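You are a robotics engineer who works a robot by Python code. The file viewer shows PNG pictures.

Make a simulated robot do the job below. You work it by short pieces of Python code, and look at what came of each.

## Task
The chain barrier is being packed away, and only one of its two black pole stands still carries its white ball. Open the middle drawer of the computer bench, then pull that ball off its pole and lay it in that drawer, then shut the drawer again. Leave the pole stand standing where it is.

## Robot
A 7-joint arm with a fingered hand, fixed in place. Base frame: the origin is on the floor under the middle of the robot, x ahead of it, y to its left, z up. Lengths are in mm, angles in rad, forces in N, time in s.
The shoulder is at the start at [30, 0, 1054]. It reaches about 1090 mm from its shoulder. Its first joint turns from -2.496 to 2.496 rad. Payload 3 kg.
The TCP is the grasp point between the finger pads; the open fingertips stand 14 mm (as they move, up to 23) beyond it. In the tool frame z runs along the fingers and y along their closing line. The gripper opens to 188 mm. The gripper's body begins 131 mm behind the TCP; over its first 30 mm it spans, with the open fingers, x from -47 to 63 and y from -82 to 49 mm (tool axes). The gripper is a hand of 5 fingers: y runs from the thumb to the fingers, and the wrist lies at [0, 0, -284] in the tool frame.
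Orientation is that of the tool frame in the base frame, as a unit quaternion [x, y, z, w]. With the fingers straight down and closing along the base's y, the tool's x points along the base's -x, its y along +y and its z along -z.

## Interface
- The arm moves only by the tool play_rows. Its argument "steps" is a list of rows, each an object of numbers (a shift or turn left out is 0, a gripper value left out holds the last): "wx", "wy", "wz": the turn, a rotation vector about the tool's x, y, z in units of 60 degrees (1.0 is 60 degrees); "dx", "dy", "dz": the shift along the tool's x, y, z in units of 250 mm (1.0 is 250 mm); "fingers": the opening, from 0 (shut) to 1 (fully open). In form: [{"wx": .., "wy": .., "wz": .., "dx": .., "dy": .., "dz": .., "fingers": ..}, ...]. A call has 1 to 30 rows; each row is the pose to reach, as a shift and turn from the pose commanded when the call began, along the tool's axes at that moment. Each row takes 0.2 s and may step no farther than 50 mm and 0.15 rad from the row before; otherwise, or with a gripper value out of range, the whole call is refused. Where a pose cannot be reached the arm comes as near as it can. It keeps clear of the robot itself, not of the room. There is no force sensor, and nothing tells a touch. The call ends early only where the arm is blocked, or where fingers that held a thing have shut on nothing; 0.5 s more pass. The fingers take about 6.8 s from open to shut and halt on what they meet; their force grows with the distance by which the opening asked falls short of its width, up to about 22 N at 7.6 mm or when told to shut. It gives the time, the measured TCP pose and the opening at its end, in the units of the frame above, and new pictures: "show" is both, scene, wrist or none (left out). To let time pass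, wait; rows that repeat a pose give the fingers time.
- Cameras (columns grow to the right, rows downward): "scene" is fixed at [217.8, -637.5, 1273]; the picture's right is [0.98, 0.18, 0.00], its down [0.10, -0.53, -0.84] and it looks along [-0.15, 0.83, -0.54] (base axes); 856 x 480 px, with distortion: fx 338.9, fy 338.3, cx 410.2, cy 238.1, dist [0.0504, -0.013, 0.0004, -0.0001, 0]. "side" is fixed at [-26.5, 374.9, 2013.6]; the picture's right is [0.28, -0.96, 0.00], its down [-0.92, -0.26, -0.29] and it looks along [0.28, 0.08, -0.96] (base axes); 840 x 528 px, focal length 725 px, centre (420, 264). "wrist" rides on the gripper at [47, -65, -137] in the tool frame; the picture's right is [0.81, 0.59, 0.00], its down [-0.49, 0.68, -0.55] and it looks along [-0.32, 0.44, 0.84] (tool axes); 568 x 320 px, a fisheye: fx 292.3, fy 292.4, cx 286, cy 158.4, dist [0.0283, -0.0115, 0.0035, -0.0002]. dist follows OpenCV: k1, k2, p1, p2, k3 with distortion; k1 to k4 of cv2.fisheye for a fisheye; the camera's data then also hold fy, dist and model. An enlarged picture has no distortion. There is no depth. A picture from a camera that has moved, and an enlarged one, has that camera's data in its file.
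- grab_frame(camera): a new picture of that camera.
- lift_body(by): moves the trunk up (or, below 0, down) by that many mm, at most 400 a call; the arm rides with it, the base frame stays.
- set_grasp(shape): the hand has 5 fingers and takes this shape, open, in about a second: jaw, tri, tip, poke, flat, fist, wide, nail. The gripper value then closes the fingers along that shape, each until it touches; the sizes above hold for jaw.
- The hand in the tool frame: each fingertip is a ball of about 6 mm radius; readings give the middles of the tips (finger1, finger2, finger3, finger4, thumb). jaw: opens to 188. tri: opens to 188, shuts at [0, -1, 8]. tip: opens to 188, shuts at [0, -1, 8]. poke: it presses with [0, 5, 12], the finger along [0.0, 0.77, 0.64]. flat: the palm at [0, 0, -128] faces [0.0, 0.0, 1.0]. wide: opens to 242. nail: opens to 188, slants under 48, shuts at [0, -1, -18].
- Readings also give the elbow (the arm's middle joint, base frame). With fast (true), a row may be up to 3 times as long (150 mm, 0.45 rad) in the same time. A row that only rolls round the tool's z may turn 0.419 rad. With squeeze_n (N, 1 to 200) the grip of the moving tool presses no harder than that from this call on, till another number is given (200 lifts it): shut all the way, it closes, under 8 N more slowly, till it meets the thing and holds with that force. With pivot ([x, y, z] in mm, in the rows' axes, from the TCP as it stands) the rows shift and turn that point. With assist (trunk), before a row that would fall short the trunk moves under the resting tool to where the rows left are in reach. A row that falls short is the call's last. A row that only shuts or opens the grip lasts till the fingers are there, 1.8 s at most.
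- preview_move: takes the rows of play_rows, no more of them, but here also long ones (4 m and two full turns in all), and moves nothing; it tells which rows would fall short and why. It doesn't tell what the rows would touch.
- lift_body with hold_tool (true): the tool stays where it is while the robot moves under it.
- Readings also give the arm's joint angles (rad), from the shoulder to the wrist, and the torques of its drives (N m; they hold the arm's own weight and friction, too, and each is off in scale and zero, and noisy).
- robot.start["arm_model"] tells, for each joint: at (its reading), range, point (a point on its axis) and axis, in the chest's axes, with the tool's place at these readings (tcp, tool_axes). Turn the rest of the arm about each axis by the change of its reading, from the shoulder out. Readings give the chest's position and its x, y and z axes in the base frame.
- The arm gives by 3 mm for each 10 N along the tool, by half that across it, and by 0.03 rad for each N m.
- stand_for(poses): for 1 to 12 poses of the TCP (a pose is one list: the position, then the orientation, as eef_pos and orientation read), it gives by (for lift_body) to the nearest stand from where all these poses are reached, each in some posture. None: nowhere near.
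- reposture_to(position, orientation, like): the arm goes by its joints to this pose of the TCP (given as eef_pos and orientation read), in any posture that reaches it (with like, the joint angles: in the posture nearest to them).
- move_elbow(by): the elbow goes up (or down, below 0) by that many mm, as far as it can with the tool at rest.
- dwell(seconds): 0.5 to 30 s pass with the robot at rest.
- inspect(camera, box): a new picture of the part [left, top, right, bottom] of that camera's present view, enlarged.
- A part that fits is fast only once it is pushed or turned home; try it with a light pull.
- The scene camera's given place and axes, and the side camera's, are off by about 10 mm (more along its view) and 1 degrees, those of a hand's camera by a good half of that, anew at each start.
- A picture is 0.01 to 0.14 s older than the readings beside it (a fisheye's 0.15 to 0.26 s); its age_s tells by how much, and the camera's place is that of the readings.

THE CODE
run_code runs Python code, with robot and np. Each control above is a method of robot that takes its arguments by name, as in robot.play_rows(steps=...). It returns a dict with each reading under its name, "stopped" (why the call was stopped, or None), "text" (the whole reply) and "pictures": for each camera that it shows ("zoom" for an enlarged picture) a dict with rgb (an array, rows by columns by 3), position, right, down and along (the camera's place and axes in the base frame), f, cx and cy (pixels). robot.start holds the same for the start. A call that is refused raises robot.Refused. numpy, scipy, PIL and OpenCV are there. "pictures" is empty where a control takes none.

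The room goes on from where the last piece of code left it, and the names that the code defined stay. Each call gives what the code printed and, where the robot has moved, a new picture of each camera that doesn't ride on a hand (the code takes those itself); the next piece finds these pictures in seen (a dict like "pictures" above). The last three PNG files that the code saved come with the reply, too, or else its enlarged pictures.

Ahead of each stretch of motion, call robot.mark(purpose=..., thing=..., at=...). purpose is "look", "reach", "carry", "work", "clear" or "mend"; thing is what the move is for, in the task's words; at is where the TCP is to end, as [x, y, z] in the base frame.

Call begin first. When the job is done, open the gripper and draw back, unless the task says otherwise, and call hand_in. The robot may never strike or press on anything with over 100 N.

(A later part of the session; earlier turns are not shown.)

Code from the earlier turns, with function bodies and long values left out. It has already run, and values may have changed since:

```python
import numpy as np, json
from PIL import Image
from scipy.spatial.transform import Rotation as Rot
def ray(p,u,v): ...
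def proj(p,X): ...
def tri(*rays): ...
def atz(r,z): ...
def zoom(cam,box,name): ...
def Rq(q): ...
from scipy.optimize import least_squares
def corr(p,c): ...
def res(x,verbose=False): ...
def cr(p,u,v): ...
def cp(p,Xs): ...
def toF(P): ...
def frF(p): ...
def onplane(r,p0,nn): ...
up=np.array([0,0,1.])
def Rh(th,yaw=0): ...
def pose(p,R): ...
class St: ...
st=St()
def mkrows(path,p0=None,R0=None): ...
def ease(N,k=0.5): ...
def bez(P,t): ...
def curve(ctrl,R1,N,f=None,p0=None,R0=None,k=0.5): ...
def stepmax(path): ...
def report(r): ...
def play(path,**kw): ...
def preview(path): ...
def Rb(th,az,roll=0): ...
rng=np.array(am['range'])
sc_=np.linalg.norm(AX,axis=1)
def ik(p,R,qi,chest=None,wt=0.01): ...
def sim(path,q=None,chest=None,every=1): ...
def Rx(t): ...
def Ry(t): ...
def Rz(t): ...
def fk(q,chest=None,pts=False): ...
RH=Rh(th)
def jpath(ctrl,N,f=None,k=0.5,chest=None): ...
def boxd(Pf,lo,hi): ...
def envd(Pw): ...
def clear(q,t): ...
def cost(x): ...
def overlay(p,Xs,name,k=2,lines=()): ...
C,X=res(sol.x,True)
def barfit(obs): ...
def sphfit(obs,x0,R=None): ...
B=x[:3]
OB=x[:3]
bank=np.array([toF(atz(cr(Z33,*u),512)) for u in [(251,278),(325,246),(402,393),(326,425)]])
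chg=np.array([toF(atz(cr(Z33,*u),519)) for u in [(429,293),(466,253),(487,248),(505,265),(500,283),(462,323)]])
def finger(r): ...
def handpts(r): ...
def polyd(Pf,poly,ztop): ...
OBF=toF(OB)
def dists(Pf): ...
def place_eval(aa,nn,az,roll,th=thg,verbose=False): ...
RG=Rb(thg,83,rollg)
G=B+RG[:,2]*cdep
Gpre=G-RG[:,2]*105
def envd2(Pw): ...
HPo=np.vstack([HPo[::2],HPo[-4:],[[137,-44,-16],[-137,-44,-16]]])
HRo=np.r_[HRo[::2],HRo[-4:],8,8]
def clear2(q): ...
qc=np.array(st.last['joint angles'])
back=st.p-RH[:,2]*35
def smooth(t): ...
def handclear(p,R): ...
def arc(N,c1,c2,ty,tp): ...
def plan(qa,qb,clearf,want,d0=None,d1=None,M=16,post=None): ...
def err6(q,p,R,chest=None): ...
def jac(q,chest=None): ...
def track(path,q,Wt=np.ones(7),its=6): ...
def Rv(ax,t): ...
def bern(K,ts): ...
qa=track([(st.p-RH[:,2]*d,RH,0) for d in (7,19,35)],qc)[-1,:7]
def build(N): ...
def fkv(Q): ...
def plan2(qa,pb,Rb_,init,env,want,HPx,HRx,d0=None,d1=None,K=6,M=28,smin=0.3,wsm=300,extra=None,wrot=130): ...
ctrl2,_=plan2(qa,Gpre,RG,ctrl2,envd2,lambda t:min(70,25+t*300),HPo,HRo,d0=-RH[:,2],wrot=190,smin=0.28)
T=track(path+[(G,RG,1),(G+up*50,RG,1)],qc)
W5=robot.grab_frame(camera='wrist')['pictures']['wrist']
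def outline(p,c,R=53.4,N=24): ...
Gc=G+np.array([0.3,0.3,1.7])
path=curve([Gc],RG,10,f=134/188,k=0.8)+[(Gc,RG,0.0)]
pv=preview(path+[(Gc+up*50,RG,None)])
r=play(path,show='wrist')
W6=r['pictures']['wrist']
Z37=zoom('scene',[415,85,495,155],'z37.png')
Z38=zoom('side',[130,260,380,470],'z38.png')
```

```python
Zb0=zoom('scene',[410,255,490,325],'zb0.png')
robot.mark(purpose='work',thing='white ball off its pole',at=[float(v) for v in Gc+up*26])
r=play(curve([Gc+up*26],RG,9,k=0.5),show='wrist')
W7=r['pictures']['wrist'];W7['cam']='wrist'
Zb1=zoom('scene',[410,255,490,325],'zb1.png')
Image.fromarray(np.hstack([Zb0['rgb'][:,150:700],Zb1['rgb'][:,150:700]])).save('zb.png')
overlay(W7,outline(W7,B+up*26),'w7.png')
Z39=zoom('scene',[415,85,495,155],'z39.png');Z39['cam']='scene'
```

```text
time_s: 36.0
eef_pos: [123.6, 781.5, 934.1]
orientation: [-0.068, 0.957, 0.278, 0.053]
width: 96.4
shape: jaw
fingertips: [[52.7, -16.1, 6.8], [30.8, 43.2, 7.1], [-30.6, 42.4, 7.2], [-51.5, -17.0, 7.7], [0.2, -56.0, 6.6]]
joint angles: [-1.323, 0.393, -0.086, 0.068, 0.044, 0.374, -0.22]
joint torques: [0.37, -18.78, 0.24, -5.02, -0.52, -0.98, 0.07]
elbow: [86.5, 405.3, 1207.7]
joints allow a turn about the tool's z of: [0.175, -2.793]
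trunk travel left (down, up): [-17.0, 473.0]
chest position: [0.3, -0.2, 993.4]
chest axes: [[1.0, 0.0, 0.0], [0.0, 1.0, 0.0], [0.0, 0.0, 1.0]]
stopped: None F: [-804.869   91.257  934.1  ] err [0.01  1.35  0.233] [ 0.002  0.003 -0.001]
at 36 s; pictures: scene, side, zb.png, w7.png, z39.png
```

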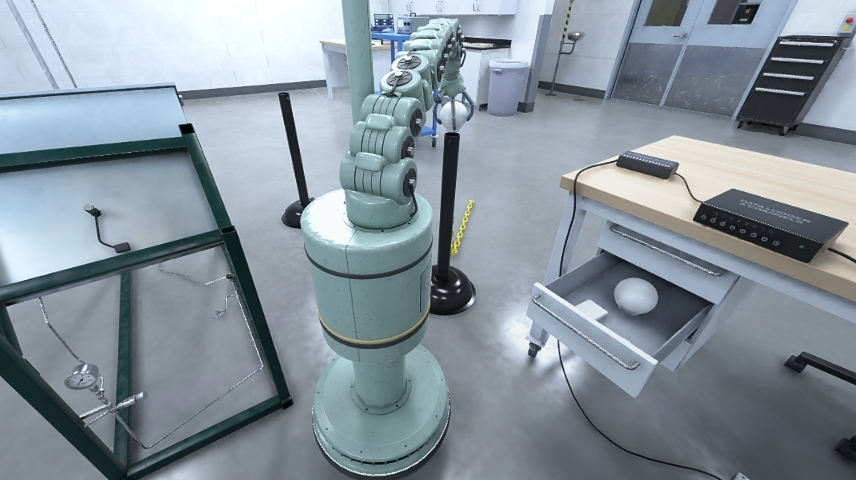

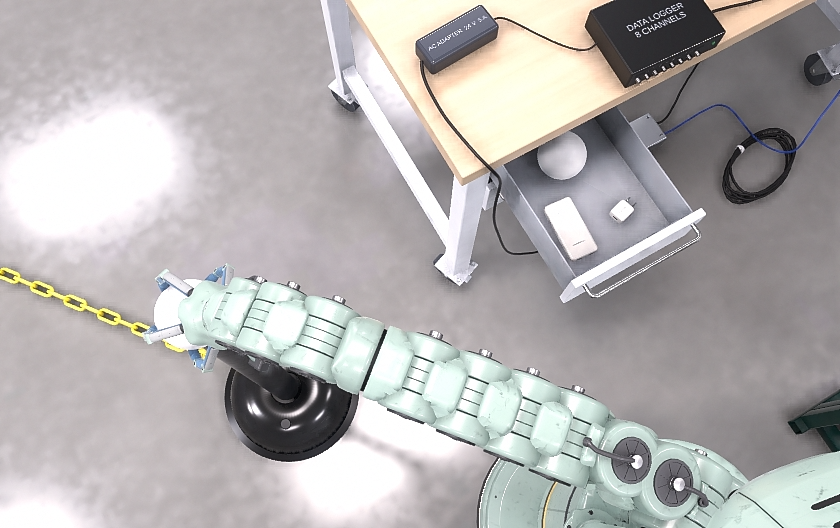

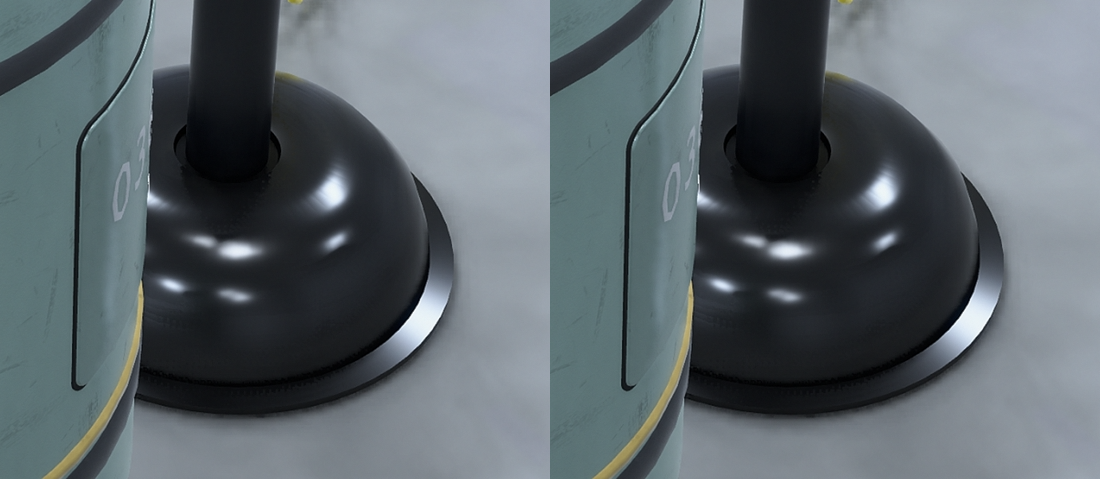

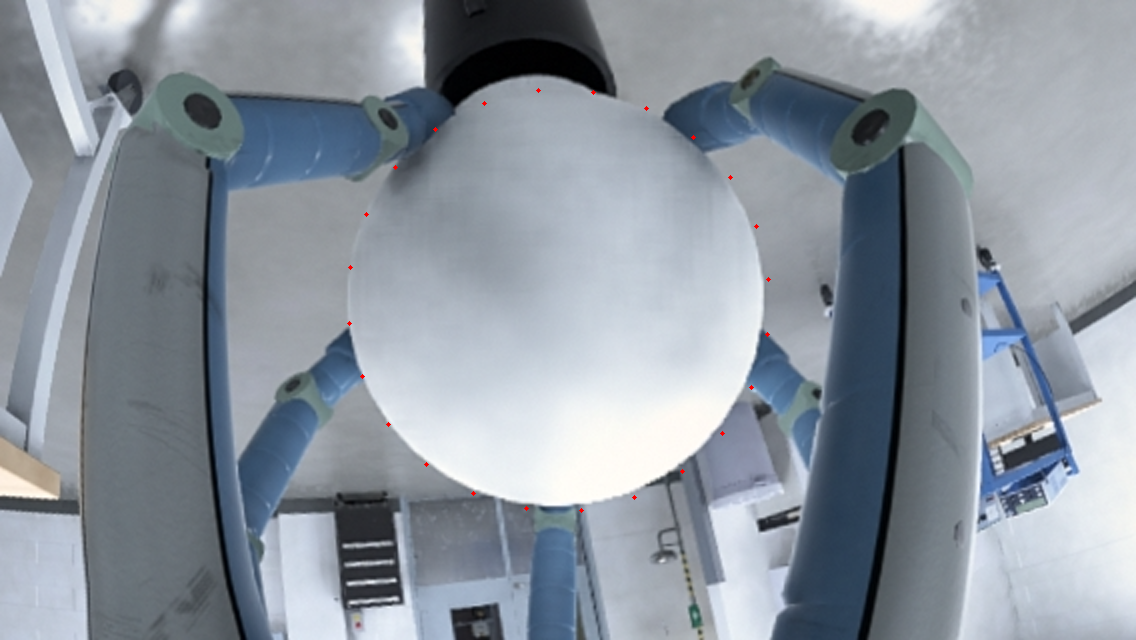

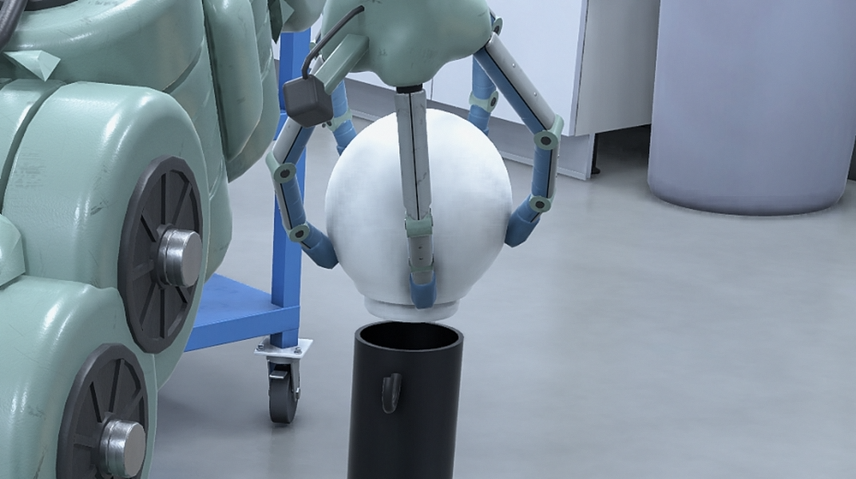

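```python
r7=st.last;R7=Rq(r7['orientation']);p7=np.array(r7['eef_pos'])
ob=[(W7,u/2-.25,v/2-.25) for u,v in [(348,292),(764,292),(556,505),(410,445),(702,445),(410,147),(700,147),(640,104)]]
x,e=sphfit(ob,B+up*26,53.4);print('wrist',R7.T@(x[:3]-p7),e)
ob2=[(Z39,u,v) for u,v in [(325,200),(512,195),(440,109),(380,119),(490,138),(345,262),(490,262)]]
x,e=sphfit(ob+ob2,B+up*26,53.4);bt=R7.T@(x[:3]-p7);print('both',bt,e,x[:3])
hd=x[:3]-corr(Z39,C['scene'])['position'];hd[2]=0;hd/=np.linalg.norm(hd)
print('plug bottom',onplane(cr(Z39,410,321),x[:3]-hd*27.5,hd)-x[:3],'plug side',onplane(cr(Z39,365,308),x[:3],hd)-x[:3],onplane(cr(Z39,458,308),x[:3],hd)-x[:3])
Z40=zoom('side',[515,110,675,245],'z40.png');Z40['cam']='side'
Z41=zoom('scene',[560,245,720,365],'z41.png');Z41['cam']='scene'
cdep=7
for az in (-20,-10,0,10):
  for th in (57,61):
    Rp=Rb(th,az,-15);pp=frF([60,119,554.5])-Rp@bt
    for qi in ([-.3,.55,0,.15,-1.2,.12,1.],[-.8,.55,.3,.15,-1.2,.12,1.],[.2,.55,-.3,.15,-1.2,.12,1.]):
        q,e1,e2=ik(pp,Rp,qi,wt=.03);print(az,th,q,round(e1,1),fkv(q[None])[4].round(2))
```

```text
wrist [ 0.133 -2.807 -4.374] 0.2996842074264947
both [ 0.028 -2.051 -6.044] 2.6468883358921715 [123.515 776.525 938.097]
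plug bottom [  1.306 -27.475 -56.9  ] plug side [-27.539  -1.866 -57.823] [ 27.038   1.832 -56.043]
-20 57 [-0.385  0.563 -0.006  0.171 -0.897  0.165  1.231] 0.0 [0.14]
-20 57 [-0.638  0.575  0.166  0.153 -0.73   0.15   1.015] 0.1 [0.2]
-20 57 [ 0.012  0.59  -0.271  0.131 -0.918  0.227  1.269] 0.0 [0.19]
-20 61 [-0.308  0.57  -0.042  0.143 -0.667  0.192  0.992] 0.0 [0.19]
-20 61 [-0.542  0.576  0.117  0.133 -0.54   0.18   0.824] 0.1 [0.23]
-20 61 [-0.006  0.594 -0.242  0.108 -0.733  0.241  1.058] 0.1 [0.21]
-10 57 [-0.364  0.543  0.013  0.212 -1.07   0.103  1.229] 0.0 [0.09]
-10 57 [-0.594  0.552  0.176  0.196 -0.863  0.087  0.957] 0.0 [0.16]
-10 57 [ 0.117  0.573 -0.315  0.164 -0.982  0.174  1.207] 0.0 [0.16]
-10 61 [-0.244  0.55  -0.059  0.181 -0.699  0.136  0.87 ] 0.0 [0.14]
-10 61 [-0.467  0.553  0.098  0.177 -0.572  0.123  0.683] 0.1 [0.18]
-10 61 [ 0.085  0.577 -0.279  0.141 -0.739  0.19   0.936] 0.0 [0.17]
0 57 [-0.389  0.533  0.073  0.234 -1.224  0.045  1.166] 0.1 [0.06]
0 57 [-0.499  0.536  0.152  0.227 -1.019  0.038  0.924] 0.1 [0.11]
0 57 [ 0.19   0.561 -0.333  0.187 -1.017  0.122  1.092] 0.0 [0.13]
0 61 [-0.134  0.54  -0.104  0.202 -0.648  0.096  0.663] 0.1 [0.11]
0 61 [-0.317  0.538  0.027  0.206 -0.539  0.082  0.496] 0.1 [0.14]
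0 61 [ 0.169  0.568 -0.307  0.159 -0.687  0.148  0.73 ] 0.0 [0.14]
10 57 [-0.308  0.527  0.059  0.246 -1.229  0.003  0.981] 0.1 [0.05]
10 57 [-0.334  0.527  0.078  0.246 -1.227  0.     0.969] 0.2 [0.06]
10 57 [ 0.18   0.546 -0.292  0.211 -0.994  0.062  0.896] 0.0 [0.08]
10 61 [ 0.083  0.546 -0.22   0.194 -0.457  0.087  0.328] 0.1 [0.12]
10 61 [-0.069  0.536 -0.115  0.21  -0.354  0.067  0.191] 0.1 [0.13]
10 61 [ 0.302  0.577 -0.358  0.149 -0.547  0.134  0.403] 0.1 [0.15]
at 36 s; pictures: z40.png, z41.png
```

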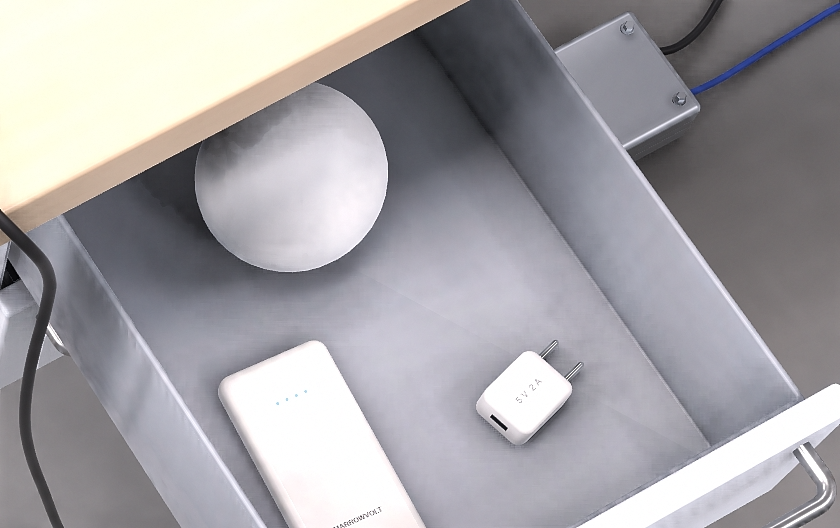

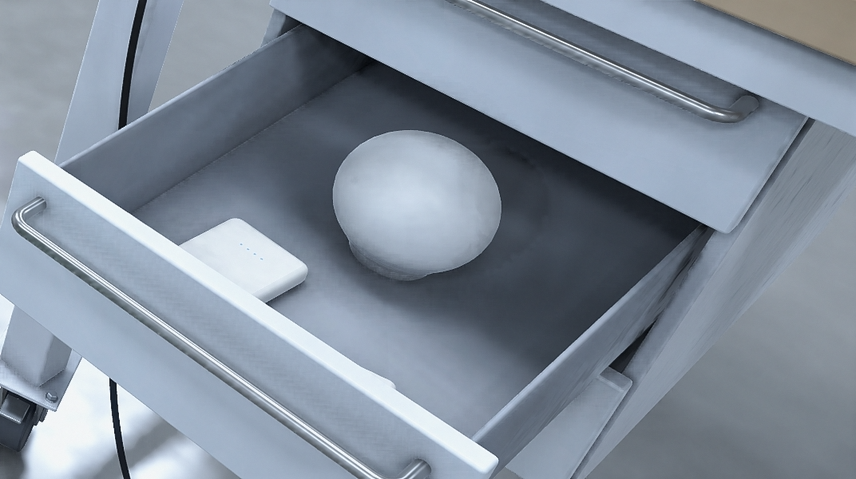

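```python
Xx,e=tri(cr(Z41,390,383),cr(Z40,529,353));print('charger corner',toF(Xx),e)
bt=np.array([0,-2.3,-5.5])
RP=Rb(58,-12,-15)
PLc=frF([60,118,554.5]);PL=PLc-RP@bt
PRE=frF([52,148,640])-RP@bt
HPc,HRc=handpts(55)
def clr_place(p,R,HPx,HRx,ball=True):
    Pf=toF(p+HPx@R.T);d={k:round((v-HRx).min()) for k,v in dists(Pf).items()};d['floor']=round((Pf[:,2]-HRx).min()-497.5)
    db={k:round((v-53.5).min()) for k,v in dists(toF(p+R@bt)[None]).items()} if ball else {}
    return {k:v for k,v in d.items() if v<45},{k:v for k,v in db.items() if v<45}
desc=curve([PL+up*40,PL],RP,8,p0=PRE,R0=RP)
print(clr_place(PRE,RP,HPc,HRc))
for p,R,_ in desc: print(toF(p+R@bt).round(),*clr_place(p,R,HPc,HRc))
print('open',clr_place(PL,RP,*handpts(63)))
def envd3(Pw):
    Pw=np.atleast_2d(Pw);Pf=toF(Pw)
    pole=boxd(np.c_[np.hypot(*(Pw[:,:2]-B[:2]).T),Pw[:,2]],[-1,0],[50,865])
    trunk=boxd(np.c_[np.hypot(*Pw[:,:2].T),Pw[:,2]],[-1,0],[185,900])
    return np.minimum.reduce([boxd(Pf,[-300,-650,770],[1200,74,850]),boxd(Pf,[45,-90,850],[290,78,900]),boxd(Pf,[-162,-500,355],[162,0,800]),boxd(Pf,[-140,-3,718],[140,33,738]),boxd(Pf,[-300,0,0],[-180,92,850]),
       boxd(Pf,[-146,0,490],[-141,290,611]),boxd(Pf,[-163,286,490],[163,342,626]),boxd(Pf,[-260,-200,850],[-90,-130,895]),pole,trunk])
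HPb=np.vstack([HPc[::2],HPc[-4:],bt]);HRb=np.r_[HRc[::2],HRc[-4:],62]
qc=np.array(st.last['joint angles'])
qe,_,_=ik(PRE,RP,[-.5,.45,.1,.25,-.7,.15,1.],wt=.03)
ctrl3,_=plan2(qc,PRE,RP,[qc,np.array([-1.2,.15,0,.35,0,.35,-.2]),np.array([-.5,.15,0,.5,-.3,.2,.4]),qe],envd3,lambda t:min(75,10+t*500,40+(1-t)*200),HPb,HRb,d0=np.array([.1,-.5,.86]),d1=(PL+up*40-PRE)/np.linalg.norm(PL+up*40-PRE),smin=0.22,wrot=170)
def fixends(path,ctrl,pend,Rend):
    p0,R0=fk(ctrl[0]);dp0=st.p-p0;dr0=Rot.from_matrix(st.R@R0.T).as_rotvec()
    dp1=pend-path[-1][0];dr1=Rot.from_matrix(Rend@path[-1][1].T).as_rotvec();N=len(path)
    return [(p+dp0*(1-(i+1)/N)+dp1*(i+1)/N,Rot.from_rotvec(dr0*(1-(i+1)/N)+dr1*(i+1)/N).as_matrix()@R,f) for i,(p,R,f) in enumerate(path)]
path=fixends(jpath(ctrl3,30,k=0.5),ctrl3,PRE,RP);print(stepmax(path))
T=track(path+desc,qc)
for (p,R,_),q in zip(path+desc,T): print(toF(p).round(),R[:,2].round(2),q,round((envd3(p+HPb@R.T)-HRb).min()))
pv=preview(path)
pv=preview(fixends(jpath(ctrl3,26,k=0.5),ctrl3,PRE,RP)+desc[1::2])
```

```text
charger corner [ 73.02  172.412 518.569] [0.7879901240361739, 0.7879901240365105]
({'table': 43}, {'right': 40})
[ 53. 143. 633.] {} {'right': 37}
[ 55. 137. 622.] {'ball': 35, 'right': 36, 'tophandle': 42} {'ball': 36, 'right': 33}
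[ 57. 131. 610.] {'ball': 25, 'right': 27, 'tophandle': 42} {'chg': 42, 'ball': 27, 'right': 31}
[ 58. 125. 596.] {'chg': 35, 'ball': 15, 'right': 22} {'chg': 32, 'ball': 18, 'right': 29}
[ 59. 122. 582.] {'chg': 27, 'ball': 8, 'right': 19, 'floor': 40} {'chg': 23, 'ball': 11, 'right': 28}
[ 60. 119. 571.] {'bank': 44, 'chg': 20, 'ball': 4, 'right': 17, 'floor': 28} {'chg': 16, 'ball': 7, 'right': 28}
[ 60. 118. 561.] {'bank': 37, 'chg': 14, 'ball': 3, 'right': 15, 'floor': 19} {'bank': 41, 'chg': 10, 'ball': 6, 'right': 28}
[ 60. 118. 554.] {'bank': 31, 'chg': 11, 'ball': 3, 'right': 15, 'floor': 12} {'bank': 38, 'chg': 7, 'ball': 5, 'right': 27}
open ({'bank': 29, 'chg': 10, 'ball': 2, 'right': 11, 'floor': 8}, {'bank': 38, 'chg': 7, 'ball': 5, 'right': 27})
cost 32345 len 1017.0 clear [  4.  41.  80. 130. 195. 135.  92.  83.  74.  71.  73.  71.  52.  39.  42.] 61.0 sv [0.34 0.33 0.37 0.43 0.48 0.52 0.53 0.52 0.48 0.43 0.37 0.3  0.22 0.15 0.12] end [-0.726  0.44   0.319  0.276 -1.194  0.104  1.104]
(np.float64(49.28175000642115), 0.1081488140124101)
[-790.   96.  945.] [ 0.1   0.51 -0.86] [-1.33   0.385 -0.084  0.061  0.008  0.399 -0.167  0.   ] 21
[-772.  100.  956.] [ 0.13  0.47 -0.87] [-1.334  0.378 -0.082  0.056 -0.027  0.424 -0.115  0.   ] 32
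[-751.  103.  966.] [ 0.16  0.44 -0.88] [-1.336  0.369 -0.079  0.055 -0.061  0.447 -0.063  0.   ] 42
[-727.  107.  974.] [ 0.2  0.4 -0.9] [-1.335  0.358 -0.076  0.058 -0.092  0.467 -0.011  0.   ] 54
[-699.  111.  979.] [ 0.23  0.35 -0.91] [-1.33   0.347 -0.071  0.065 -0.118  0.485  0.037  0.   ] 69
[-669.  117.  981.] [ 0.25  0.29 -0.92] [-1.323  0.336 -0.064  0.074 -0.141  0.501  0.082  0.   ] 86
[-635.  124.  980.] [ 0.26  0.23 -0.94] [-1.313  0.325 -0.054  0.086 -0.16   0.516  0.121  0.   ] 108
[-598.  133.  977.] [ 0.26  0.15 -0.95] [-1.3    0.314 -0.041  0.1   -0.177  0.53   0.154  0.   ] 134
[-558.  143.  971.] [ 0.24  0.08 -0.97] [-1.281  0.305 -0.023  0.114 -0.192  0.544  0.178  0.   ] 165
[-516.  156.  963.] [ 0.22  0.   -0.98] [-1.258  0.296 -0.001  0.128 -0.208  0.556  0.194  0.   ] 193
[-471.  169.  955.] [ 0.18 -0.07 -0.98] [-1.228  0.288  0.025  0.144 -0.226  0.566  0.201  0.   ] 157
[-426.  183.  946.] [ 0.13 -0.13 -0.98] [-1.191  0.281  0.055  0.16  -0.247  0.571  0.198  0.   ] 125
[-380.  197.  934.] [ 0.07 -0.17 -0.98] [-1.147  0.274  0.087  0.178 -0.273  0.57   0.187  0.   ] 100
[-335.  211.  920.] [ 0.02 -0.2  -0.98] [-1.097  0.267  0.121  0.197 -0.305  0.56   0.17   0.   ] 85
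[-291.  223.  904.] [-0.02 -0.2  -0.98] [-1.042  0.261  0.154  0.219 -0.343  0.542  0.153  0.   ] 83
[-250.  233.  884.] [-0.04 -0.2  -0.98] [-0.984  0.256  0.185  0.241 -0.385  0.515  0.139  0.   ] 76
[-212.  240.  862.] [-0.04 -0.19 -0.98] [-0.925  0.254  0.211  0.264 -0.431  0.481  0.135  0.   ] 74
[-176.  244.  838.] [-0.02 -0.17 -0.99] [-0.865  0.255  0.229  0.285 -0.479  0.442  0.146  0.   ] 72
[-143.  244.  816.] [ 0.02 -0.16 -0.99] [-0.807  0.259  0.239  0.303 -0.525  0.401  0.178  0.   ] 68
[-112.  241.  794.] [ 0.07 -0.16 -0.99] [-0.751  0.269  0.238  0.317 -0.57   0.36   0.231  0.   ] 71
[-81. 235. 773.] [ 0.12 -0.16 -0.98] [-0.699  0.282  0.228  0.326 -0.612  0.321  0.307  0.   ] 76
[-53. 229. 752.] [ 0.18 -0.17 -0.97] [-0.652  0.3    0.211  0.33  -0.651  0.287  0.403  0.   ] 71
[-28. 221. 732.] [ 0.23 -0.19 -0.95] [-0.61   0.321  0.187  0.329 -0.688  0.257  0.514  0.   ] 64
[ -6. 211. 713.] [ 0.28 -0.2  -0.94] [-0.574  0.344  0.161  0.325 -0.726  0.232  0.634  0.   ] 55
[ 11. 200. 694.] [ 0.32 -0.21 -0.92] [-0.543  0.367  0.135  0.318 -0.769  0.209  0.758  0.   ] 46
[ 25. 187. 677.] [ 0.37 -0.21 -0.91] [-0.515  0.388  0.111  0.311 -0.821  0.188  0.881  0.   ] 40
[ 36. 174. 662.] [ 0.41 -0.2  -0.89] [-0.487  0.406  0.09   0.305 -0.885  0.168  1.     0.   ] 39
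[ 45. 162. 651.] [ 0.45 -0.18 -0.87] [-0.457  0.42   0.072  0.302 -0.968  0.147  1.119  0.   ] 39
[ 52. 152. 642.] [ 0.49 -0.15 -0.86] [-0.421  0.429  0.053  0.304 -1.078  0.124  1.245  0.   ] 40
[ 56. 145. 637.] [ 0.52 -0.11 -0.85] [-0.373  0.433  0.028  0.31  -1.225  0.101  1.401  0.   ] 42
[ 57. 140. 629.] [ 0.52 -0.11 -0.85] [-0.386  0.444  0.036  0.298 -1.187  0.102  1.356  0.   ] 46
[ 59. 134. 619.] [ 0.52 -0.11 -0.85] [-0.396  0.459  0.042  0.282 -1.13   0.104  1.296  0.   ] 42
[ 60. 128. 606.] [ 0.52 -0.11 -0.85] [-0.397  0.477  0.04   0.263 -1.064  0.107  1.234  0.   ] 42
[ 62. 122. 592.] [ 0.52 -0.11 -0.85] [-0.389  0.496  0.031  0.244 -1.005  0.111  1.183  0.   ] 47
[ 63. 118. 579.] [ 0.52 -0.11 -0.85] [-0.378  0.514  0.02   0.227 -0.962  0.115  1.148  0.   ] 47
[ 63. 116. 567.] [ 0.52 -0.11 -0.85] [-0.368  0.529  0.012  0.213 -0.937  0.117  1.127  0.   ] 45
[ 64. 115. 558.] [ 0.52 -0.11 -0.85] [-0.362  0.54   0.008  0.203 -0.925  0.119  1.117  0.   ] 44
[ 64. 115. 551.] [ 0.52 -0.11 -0.85] [-0.36   0.548  0.006  0.197 -0.92   0.12   1.114  0.   ] 44
every row is in reach
fingertips at the last pose, as now bent (base frame): [[681.0, 184.0, 615.0], [733.0, 168.0, 648.0], [735.0, 107.0, 656.0], [683.0, 81.0, 629.0], [649.0, 129.0, 602.0]]
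every row is in reach
fingertips at the last pose, as now bent (base frame): [[708.0, 199.0, 529.0], [760.0, 183.0, 563.0], [762.0, 122.0, 570.0], [710.0, 96.0, 543.0], [676.0, 144.0, 516.0]]
at 36 s; pictures: scene, side
```

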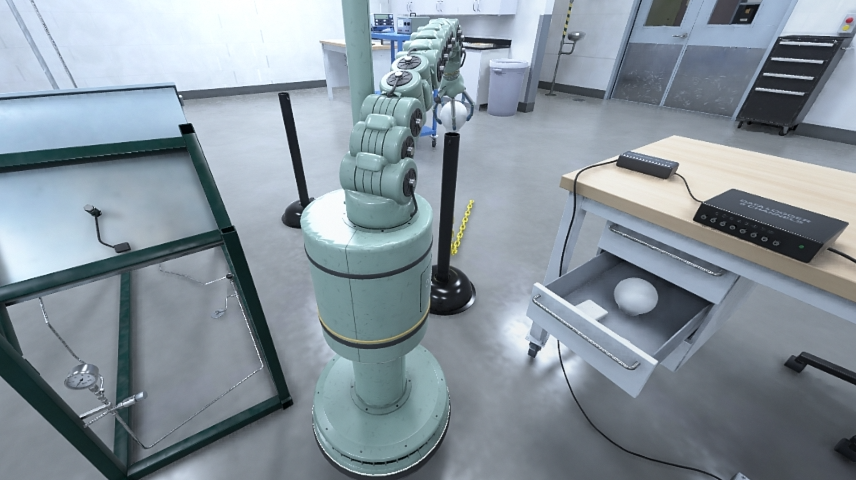

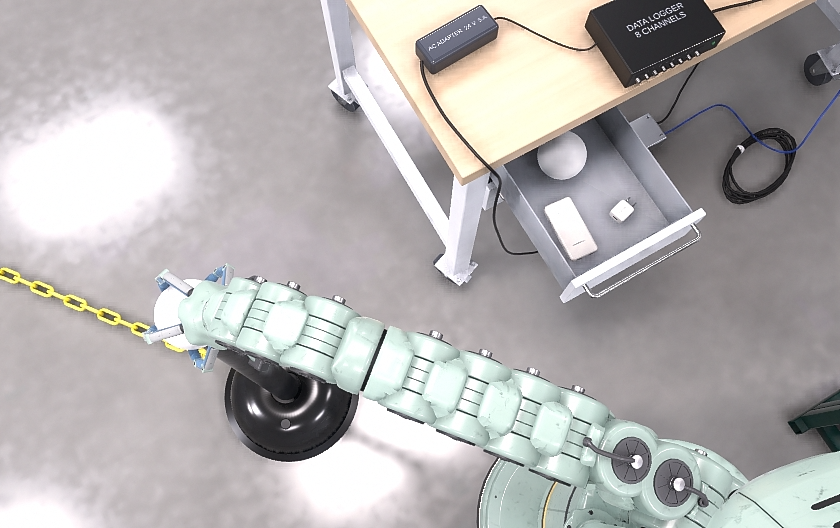

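```python
robot.mark(purpose='carry',thing='white ball into the middle drawer',at=[float(v) for v in PL])
r=play(path,show='wrist')
W8=r['pictures']['wrist'];W8['cam']='wrist'
R8=Rq(r['orientation']);p8=np.array(r['eef_pos'])
marks=lambda p,c:outline(p,c)+outline(p,OB)+[frF(v) for v in chg]+[frF(v) for v in bank]
overlay(W8,marks(W8,p8+R8@bt),'w8.png')
Z42=zoom('side',[490,90,720,260],'z42.png');Z42['cam']='side';overlay(Z42,marks(Z42,p8+R8@bt),'z42.png',1)
Z43=zoom('scene',[560,215,730,345],'z43.png');Z43['cam']='scene';overlay(Z43,marks(Z43,p8+R8@bt),'z43.png',1)
```

```text
time_s: 42.5
eef_pos: [692.8, 135.1, 635.6]
orientation: [0.661, 0.698, 0.143, 0.236]
width: 96.1
shape: jaw
fingertips: [[51.9, -17.6, 7.8], [30.8, 43.2, 7.1], [-30.6, 42.4, 7.2], [-51.5, -17.0, 7.7], [0.2, -56.0, 6.6]]
joint angles: [-0.482, 0.436, 0.119, 0.302, -1.248, 0.103, 1.337]
joint torques: [0.25, -16.8, -0.86, -3.71, -0.63, 0.23, 0.0]
elbow: [419.5, 140.5, 1073.9]
joints allow a turn about the tool's z of: [2.967, -4.363]
trunk travel left (down, up): [-17.0, 473.0]
chest position: [0.3, -0.1, 993.1]
chest axes: [[1.0, 0.0001, 0.0], [-0.0001, 1.0, 0.0], [0.0, 0.0, 1.0]]
stopped: None F: [ 54.844 143.363 635.6  ] err [ 0.476  1.668 -0.913] [ 0.    -0.002 -0.003]
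at 43 s; pictures: scene, side, w8.png, z42.png, z43.png
```

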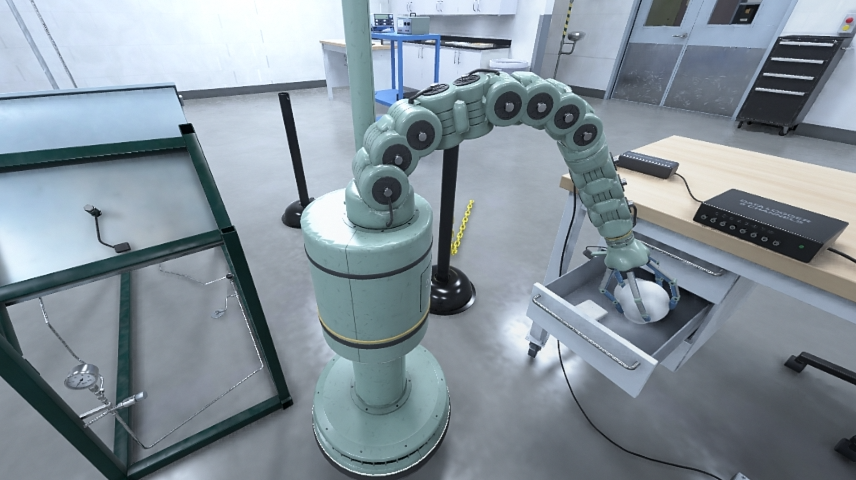

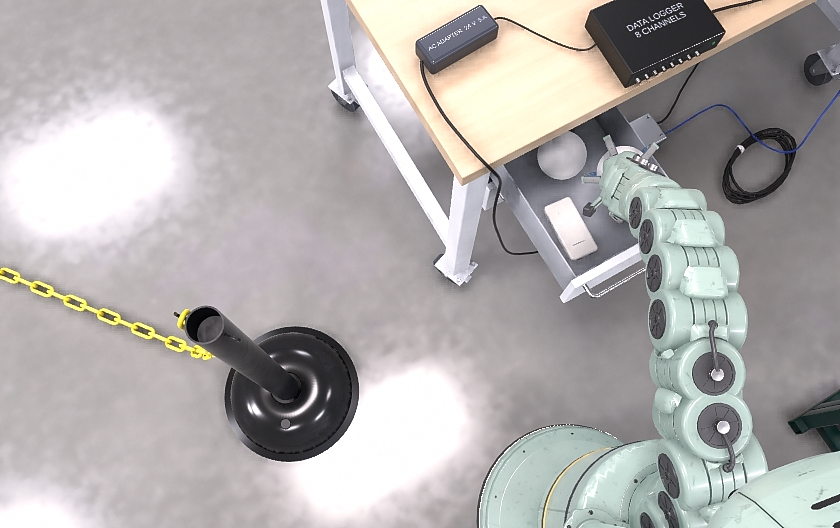

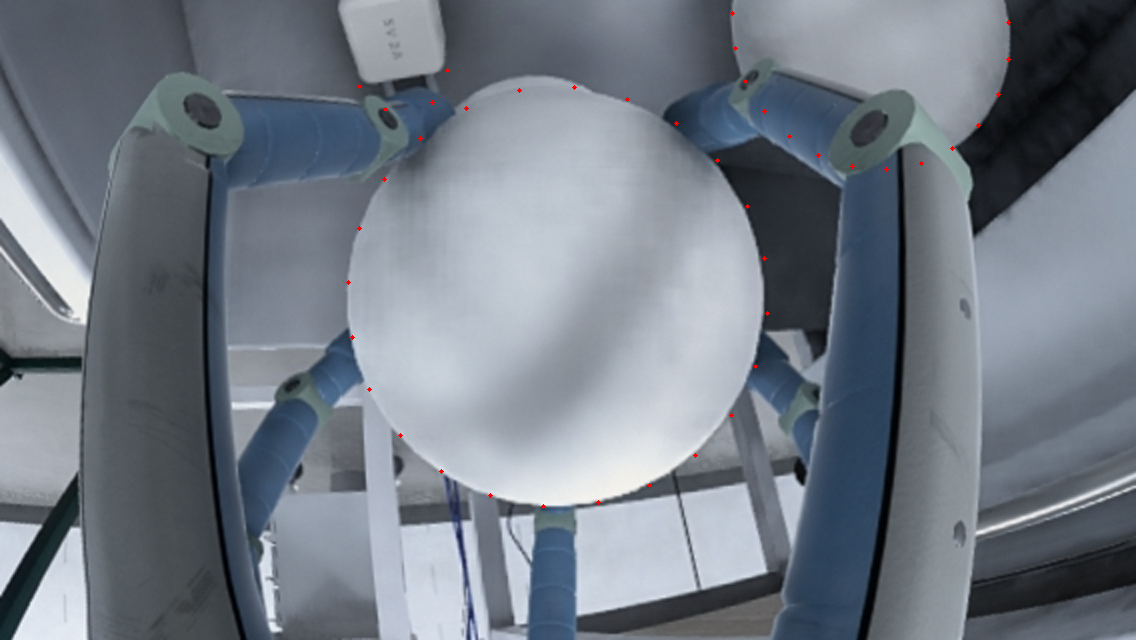

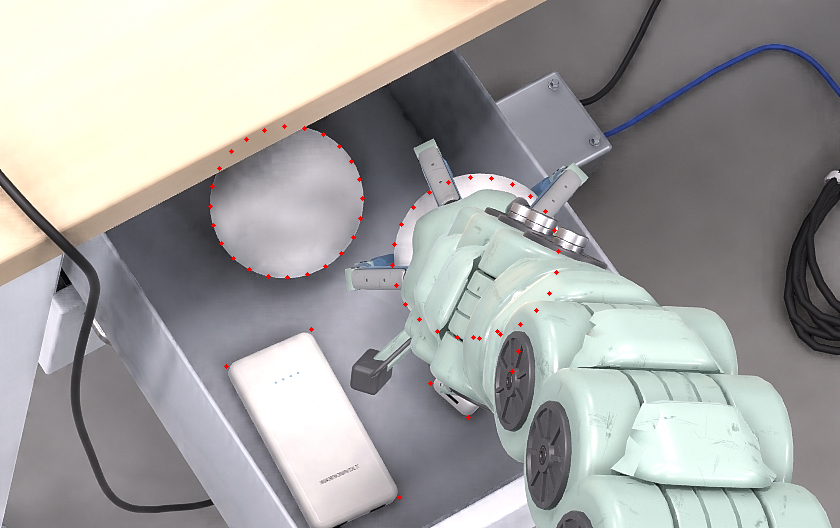

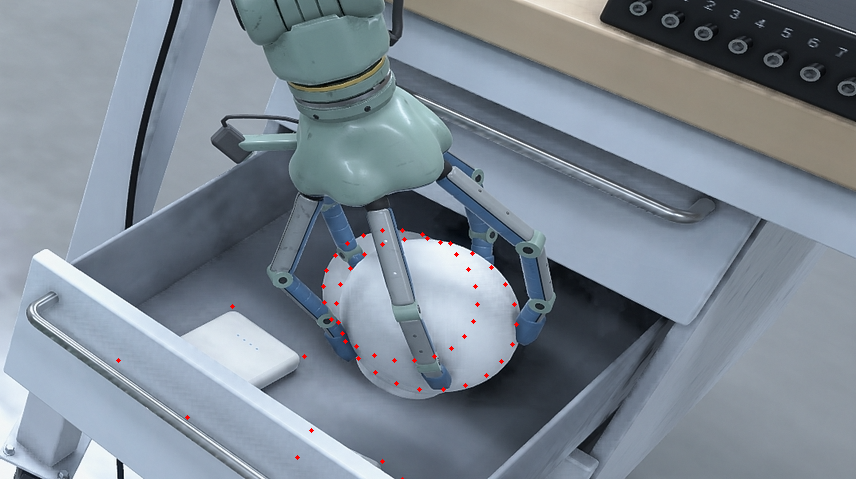

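```python
PL=frF([63,120.5,555.3])-RP@bt
desc=curve([PL+up*40,PL],RP,11,k=0.85)
robot.mark(purpose='carry',thing='white ball into the middle drawer',at=[float(v) for v in PL])
r=play(desc,show='wrist')
W9=r['pictures']['wrist'];W9['cam']='wrist'
R9=Rq(r['orientation']);p9=np.array(r['eef_pos']);print('ball at',toF(p9+R9@bt))
overlay(W9,marks(W9,p9+R9@bt),'w9.png')
Z44=zoom('side',[520,110,680,230],'z44.png');Z44['cam']='side'
Z45=zoom('scene',[600,260,700,350],'z45.png');Z45['cam']='scene';overlay(Z45,outline(Z45,p9+R9@bt),'z45.png',1)
```

```text
time_s: 45.3
eef_pos: [721.0, 145.5, 553.0]
orientation: [0.661, 0.697, 0.144, 0.236]
width: 96.1
shape: jaw
fingertips: [[51.9, -17.6, 7.8], [30.8, 43.2, 7.1], [-30.6, 42.4, 7.2], [-51.5, -17.0, 7.7], [0.2, -56.0, 6.6]]
joint angles: [-0.389, 0.546, 0.03, 0.197, -0.913, 0.117, 1.089]
joint torques: [-0.12, -17.94, -0.58, -4.13, -0.91, -0.12, 0.08]
elbow: [432.0, 145.4, 980.3]
joints allow a turn about the tool's z of: [2.793, -4.189]
trunk travel left (down, up): [-17.0, 473.0]
chest position: [0.3, -0.2, 993.1]
chest axes: [[1.0, 0.0, 0.0], [0.0, 1.0, 0.0], [0.0, 0.0, 1.0]]
stopped: None F: [ 67.352 116.032 553.   ] err [1.419 0.479 1.187] [-0.002 -0.001 -0.001]
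ball at [ 63.654 119.157 556.478]
at 45 s; pictures: scene, side, w9.png, z44.png, z45.png
```

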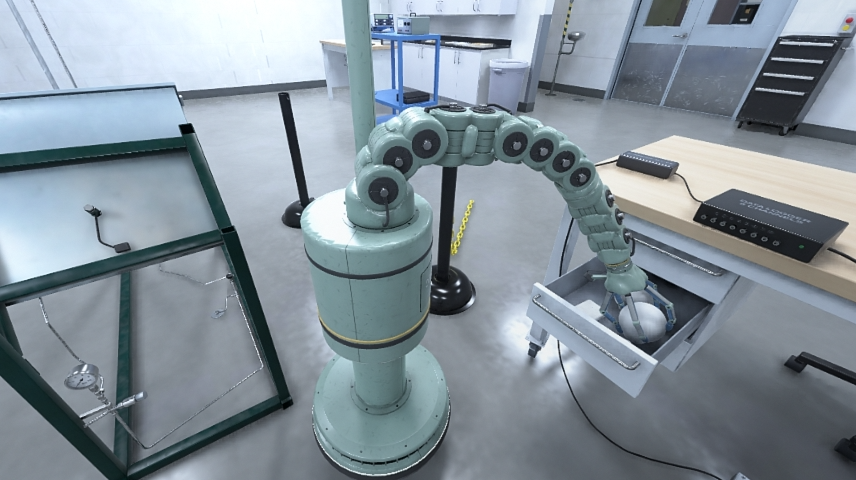

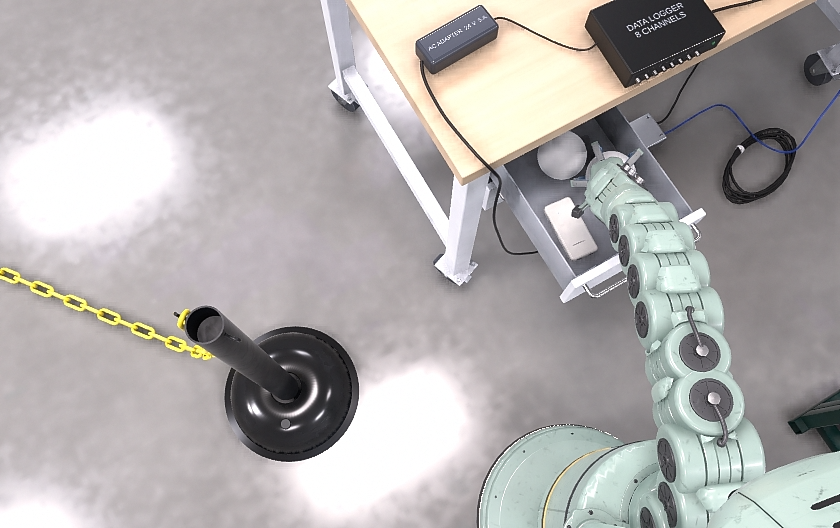

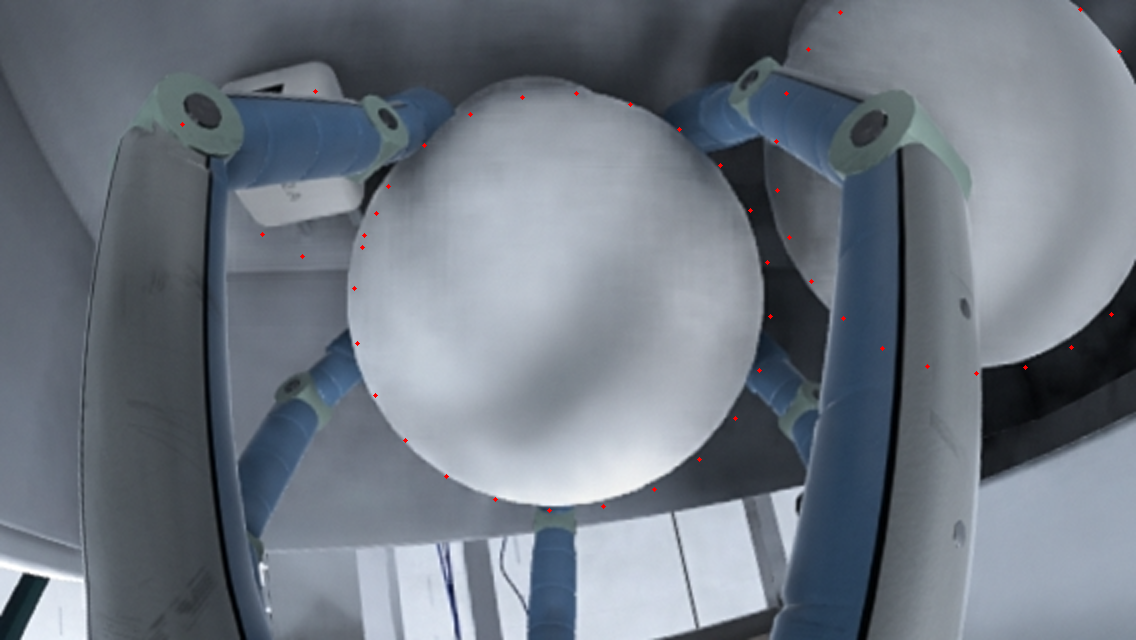

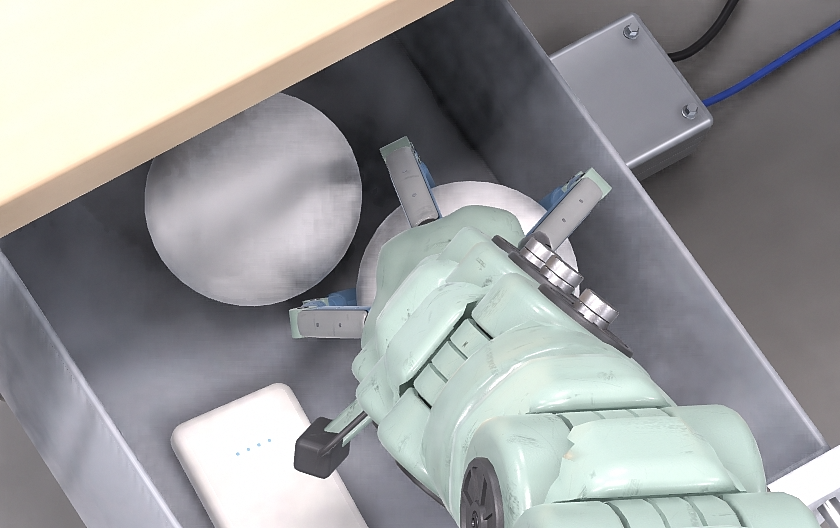

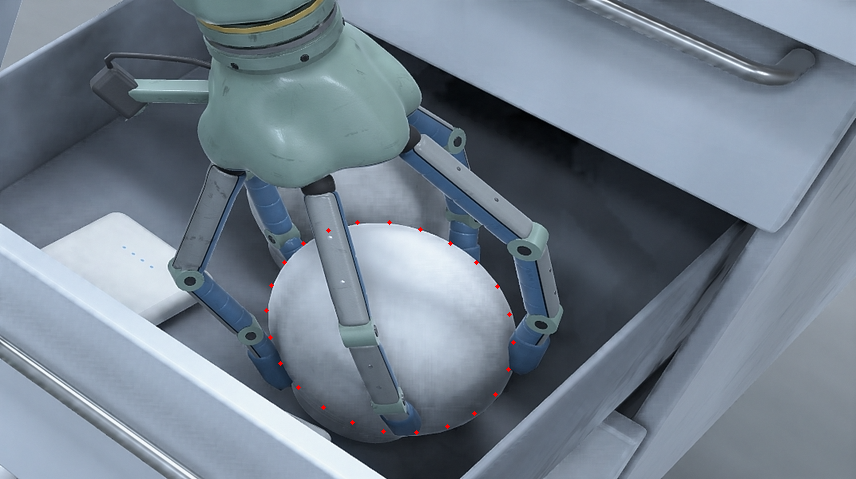

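```python
ob=[(Z45,u,v) for u,v in [(268,322),(283,262),(390,223),(450,238),(500,285),(515,342),(470,420)]]+[(Z44,u,v) for u,v in [(356,290),(375,232),(465,181),(520,193),(578,275)]]
x,e=sphfit(ob,p9,53.6);print('held ball',toF(x[:3]),e,'other',OBF)
dz=float(np.clip(x[2]-OB[2],0.5,3));print(dz)
P1=st.p-up*dz
fo=121/188
OUT=P1-RP[:,2]*80
HPr,HRr=handpts(66.5);NB=x[:3]-up*dz
for d in (0,10,20,30,45,60,80):
    p=P1-RP[:,2]*d;print(d,clr_place(p,RP,HPr,HRr,False)[0],round((np.linalg.norm(p+HPr@RP.T-NB,axis=1)-53.4-HRr).min(),1))
robot.mark(purpose='carry',thing='white ball into the middle drawer',at=[float(v) for v in P1])
r=play([(P1,RP,None),(P1,RP,fo)])
assert r['width']>115
robot.mark(purpose='clear',thing='white ball in the middle drawer',at=[float(v) for v in OUT])
r=play(curve([OUT],RP,7,f=fo,k=0.6),show='wrist')
W10=r['pictures']['wrist'];W10['cam']='wrist'
overlay(W10,marks(W10,NB),'w10.png')
Z46=zoom('scene',[570,240,720,360],'z46.png');Z46['cam']='scene';overlay(Z46,outline(Z46,NB)+outline(Z46,OB),'z46.png',1)
```

```text
held ball [ 64.408 119.077 557.285] 1.0152821322629393 other [ -0.863  23.636 554.475]
2.8098282724685077
0 {'bank': 27, 'chg': 5, 'ball': 3, 'right': 7, 'floor': 4} 7.8
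10 {'bank': 30, 'chg': 7, 'ball': 5, 'right': 11, 'floor': 13} 6.4
20 {'bank': 33, 'chg': 10, 'ball': 8, 'right': 16, 'floor': 21} 6.5
30 {'bank': 36, 'chg': 13, 'ball': 10, 'right': 21, 'floor': 30} 8.2
45 {'bank': 44, 'chg': 23, 'ball': 15, 'right': 27, 'floor': 43} 13.1
60 {'chg': 36, 'ball': 22, 'right': 37} 20.6
80 {'ball': 35} 33.5
time_s: 47.0
eef_pos: [720.9, 145.4, 549.9]
orientation: [0.661, 0.697, 0.144, 0.236]
width: 116.9
shape: jaw
fingertips: [[63.3, -20.7, 8.4], [38.4, 54.7, 7.0], [-38.9, 54.3, 7.9], [-63.7, -20.7, 7.3], [-0.4, -67.2, 6.7]]
joint angles: [-0.387, 0.55, 0.03, 0.195, -0.909, 0.117, 1.086]
joint torques: [0.86, -16.33, -0.2, -3.03, -0.64, 0.06, -0.07]
elbow: [433.7, 145.6, 977.0]
joints allow a turn about the tool's z of: [2.793, -4.189]
trunk travel left (down, up): [-17.0, 473.0]
chest position: [0.3, -0.2, 993.1]
chest axes: [[1.0, 0.0, 0.0], [0.0, 1.0, 0.0], [0.0, 0.0, 1.0]]
stopped: None F: [ 67.352 116.174 549.9  ] err [1.319 0.379 0.897] [-0.002 -0.001 -0.001]
time_s: 48.9
eef_pos: [679.2, 155.6, 617.8]
orientation: [0.66, 0.698, 0.144, 0.238]
width: 116.9
shape: jaw
fingertips: [[63.3, -20.7, 8.4], [38.4, 54.7, 7.0], [-38.9, 54.3, 7.9], [-63.7, -20.7, 7.3], [-0.4, -67.2, 6.7]]
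joint angles: [-0.74, 0.452, 0.29, 0.284, -1.354, 0.103, 1.344]
joint torques: [1.3, -13.65, -1.32, -2.7, -0.65, 0.24, -0.1]
elbow: [400.9, 158.4, 1050.5]
joints allow a turn about the tool's z of: [2.793, -4.538]
trunk travel left (down, up): [-17.0, 473.0]
chest position: [0.2, -0.2, 993.1]
chest axes: [[1.0, 0.0, 0.0001], [0.0, 1.0, 0.0], [-0.0001, 0.0, 1.0]]
stopped: None F: [ 30.718 138.553 617.8  ] err [1.086 1.765 0.953] [-0.005 -0.003 -0.004]
at 49 s; pictures: scene, side, w10.png, z46.png
```

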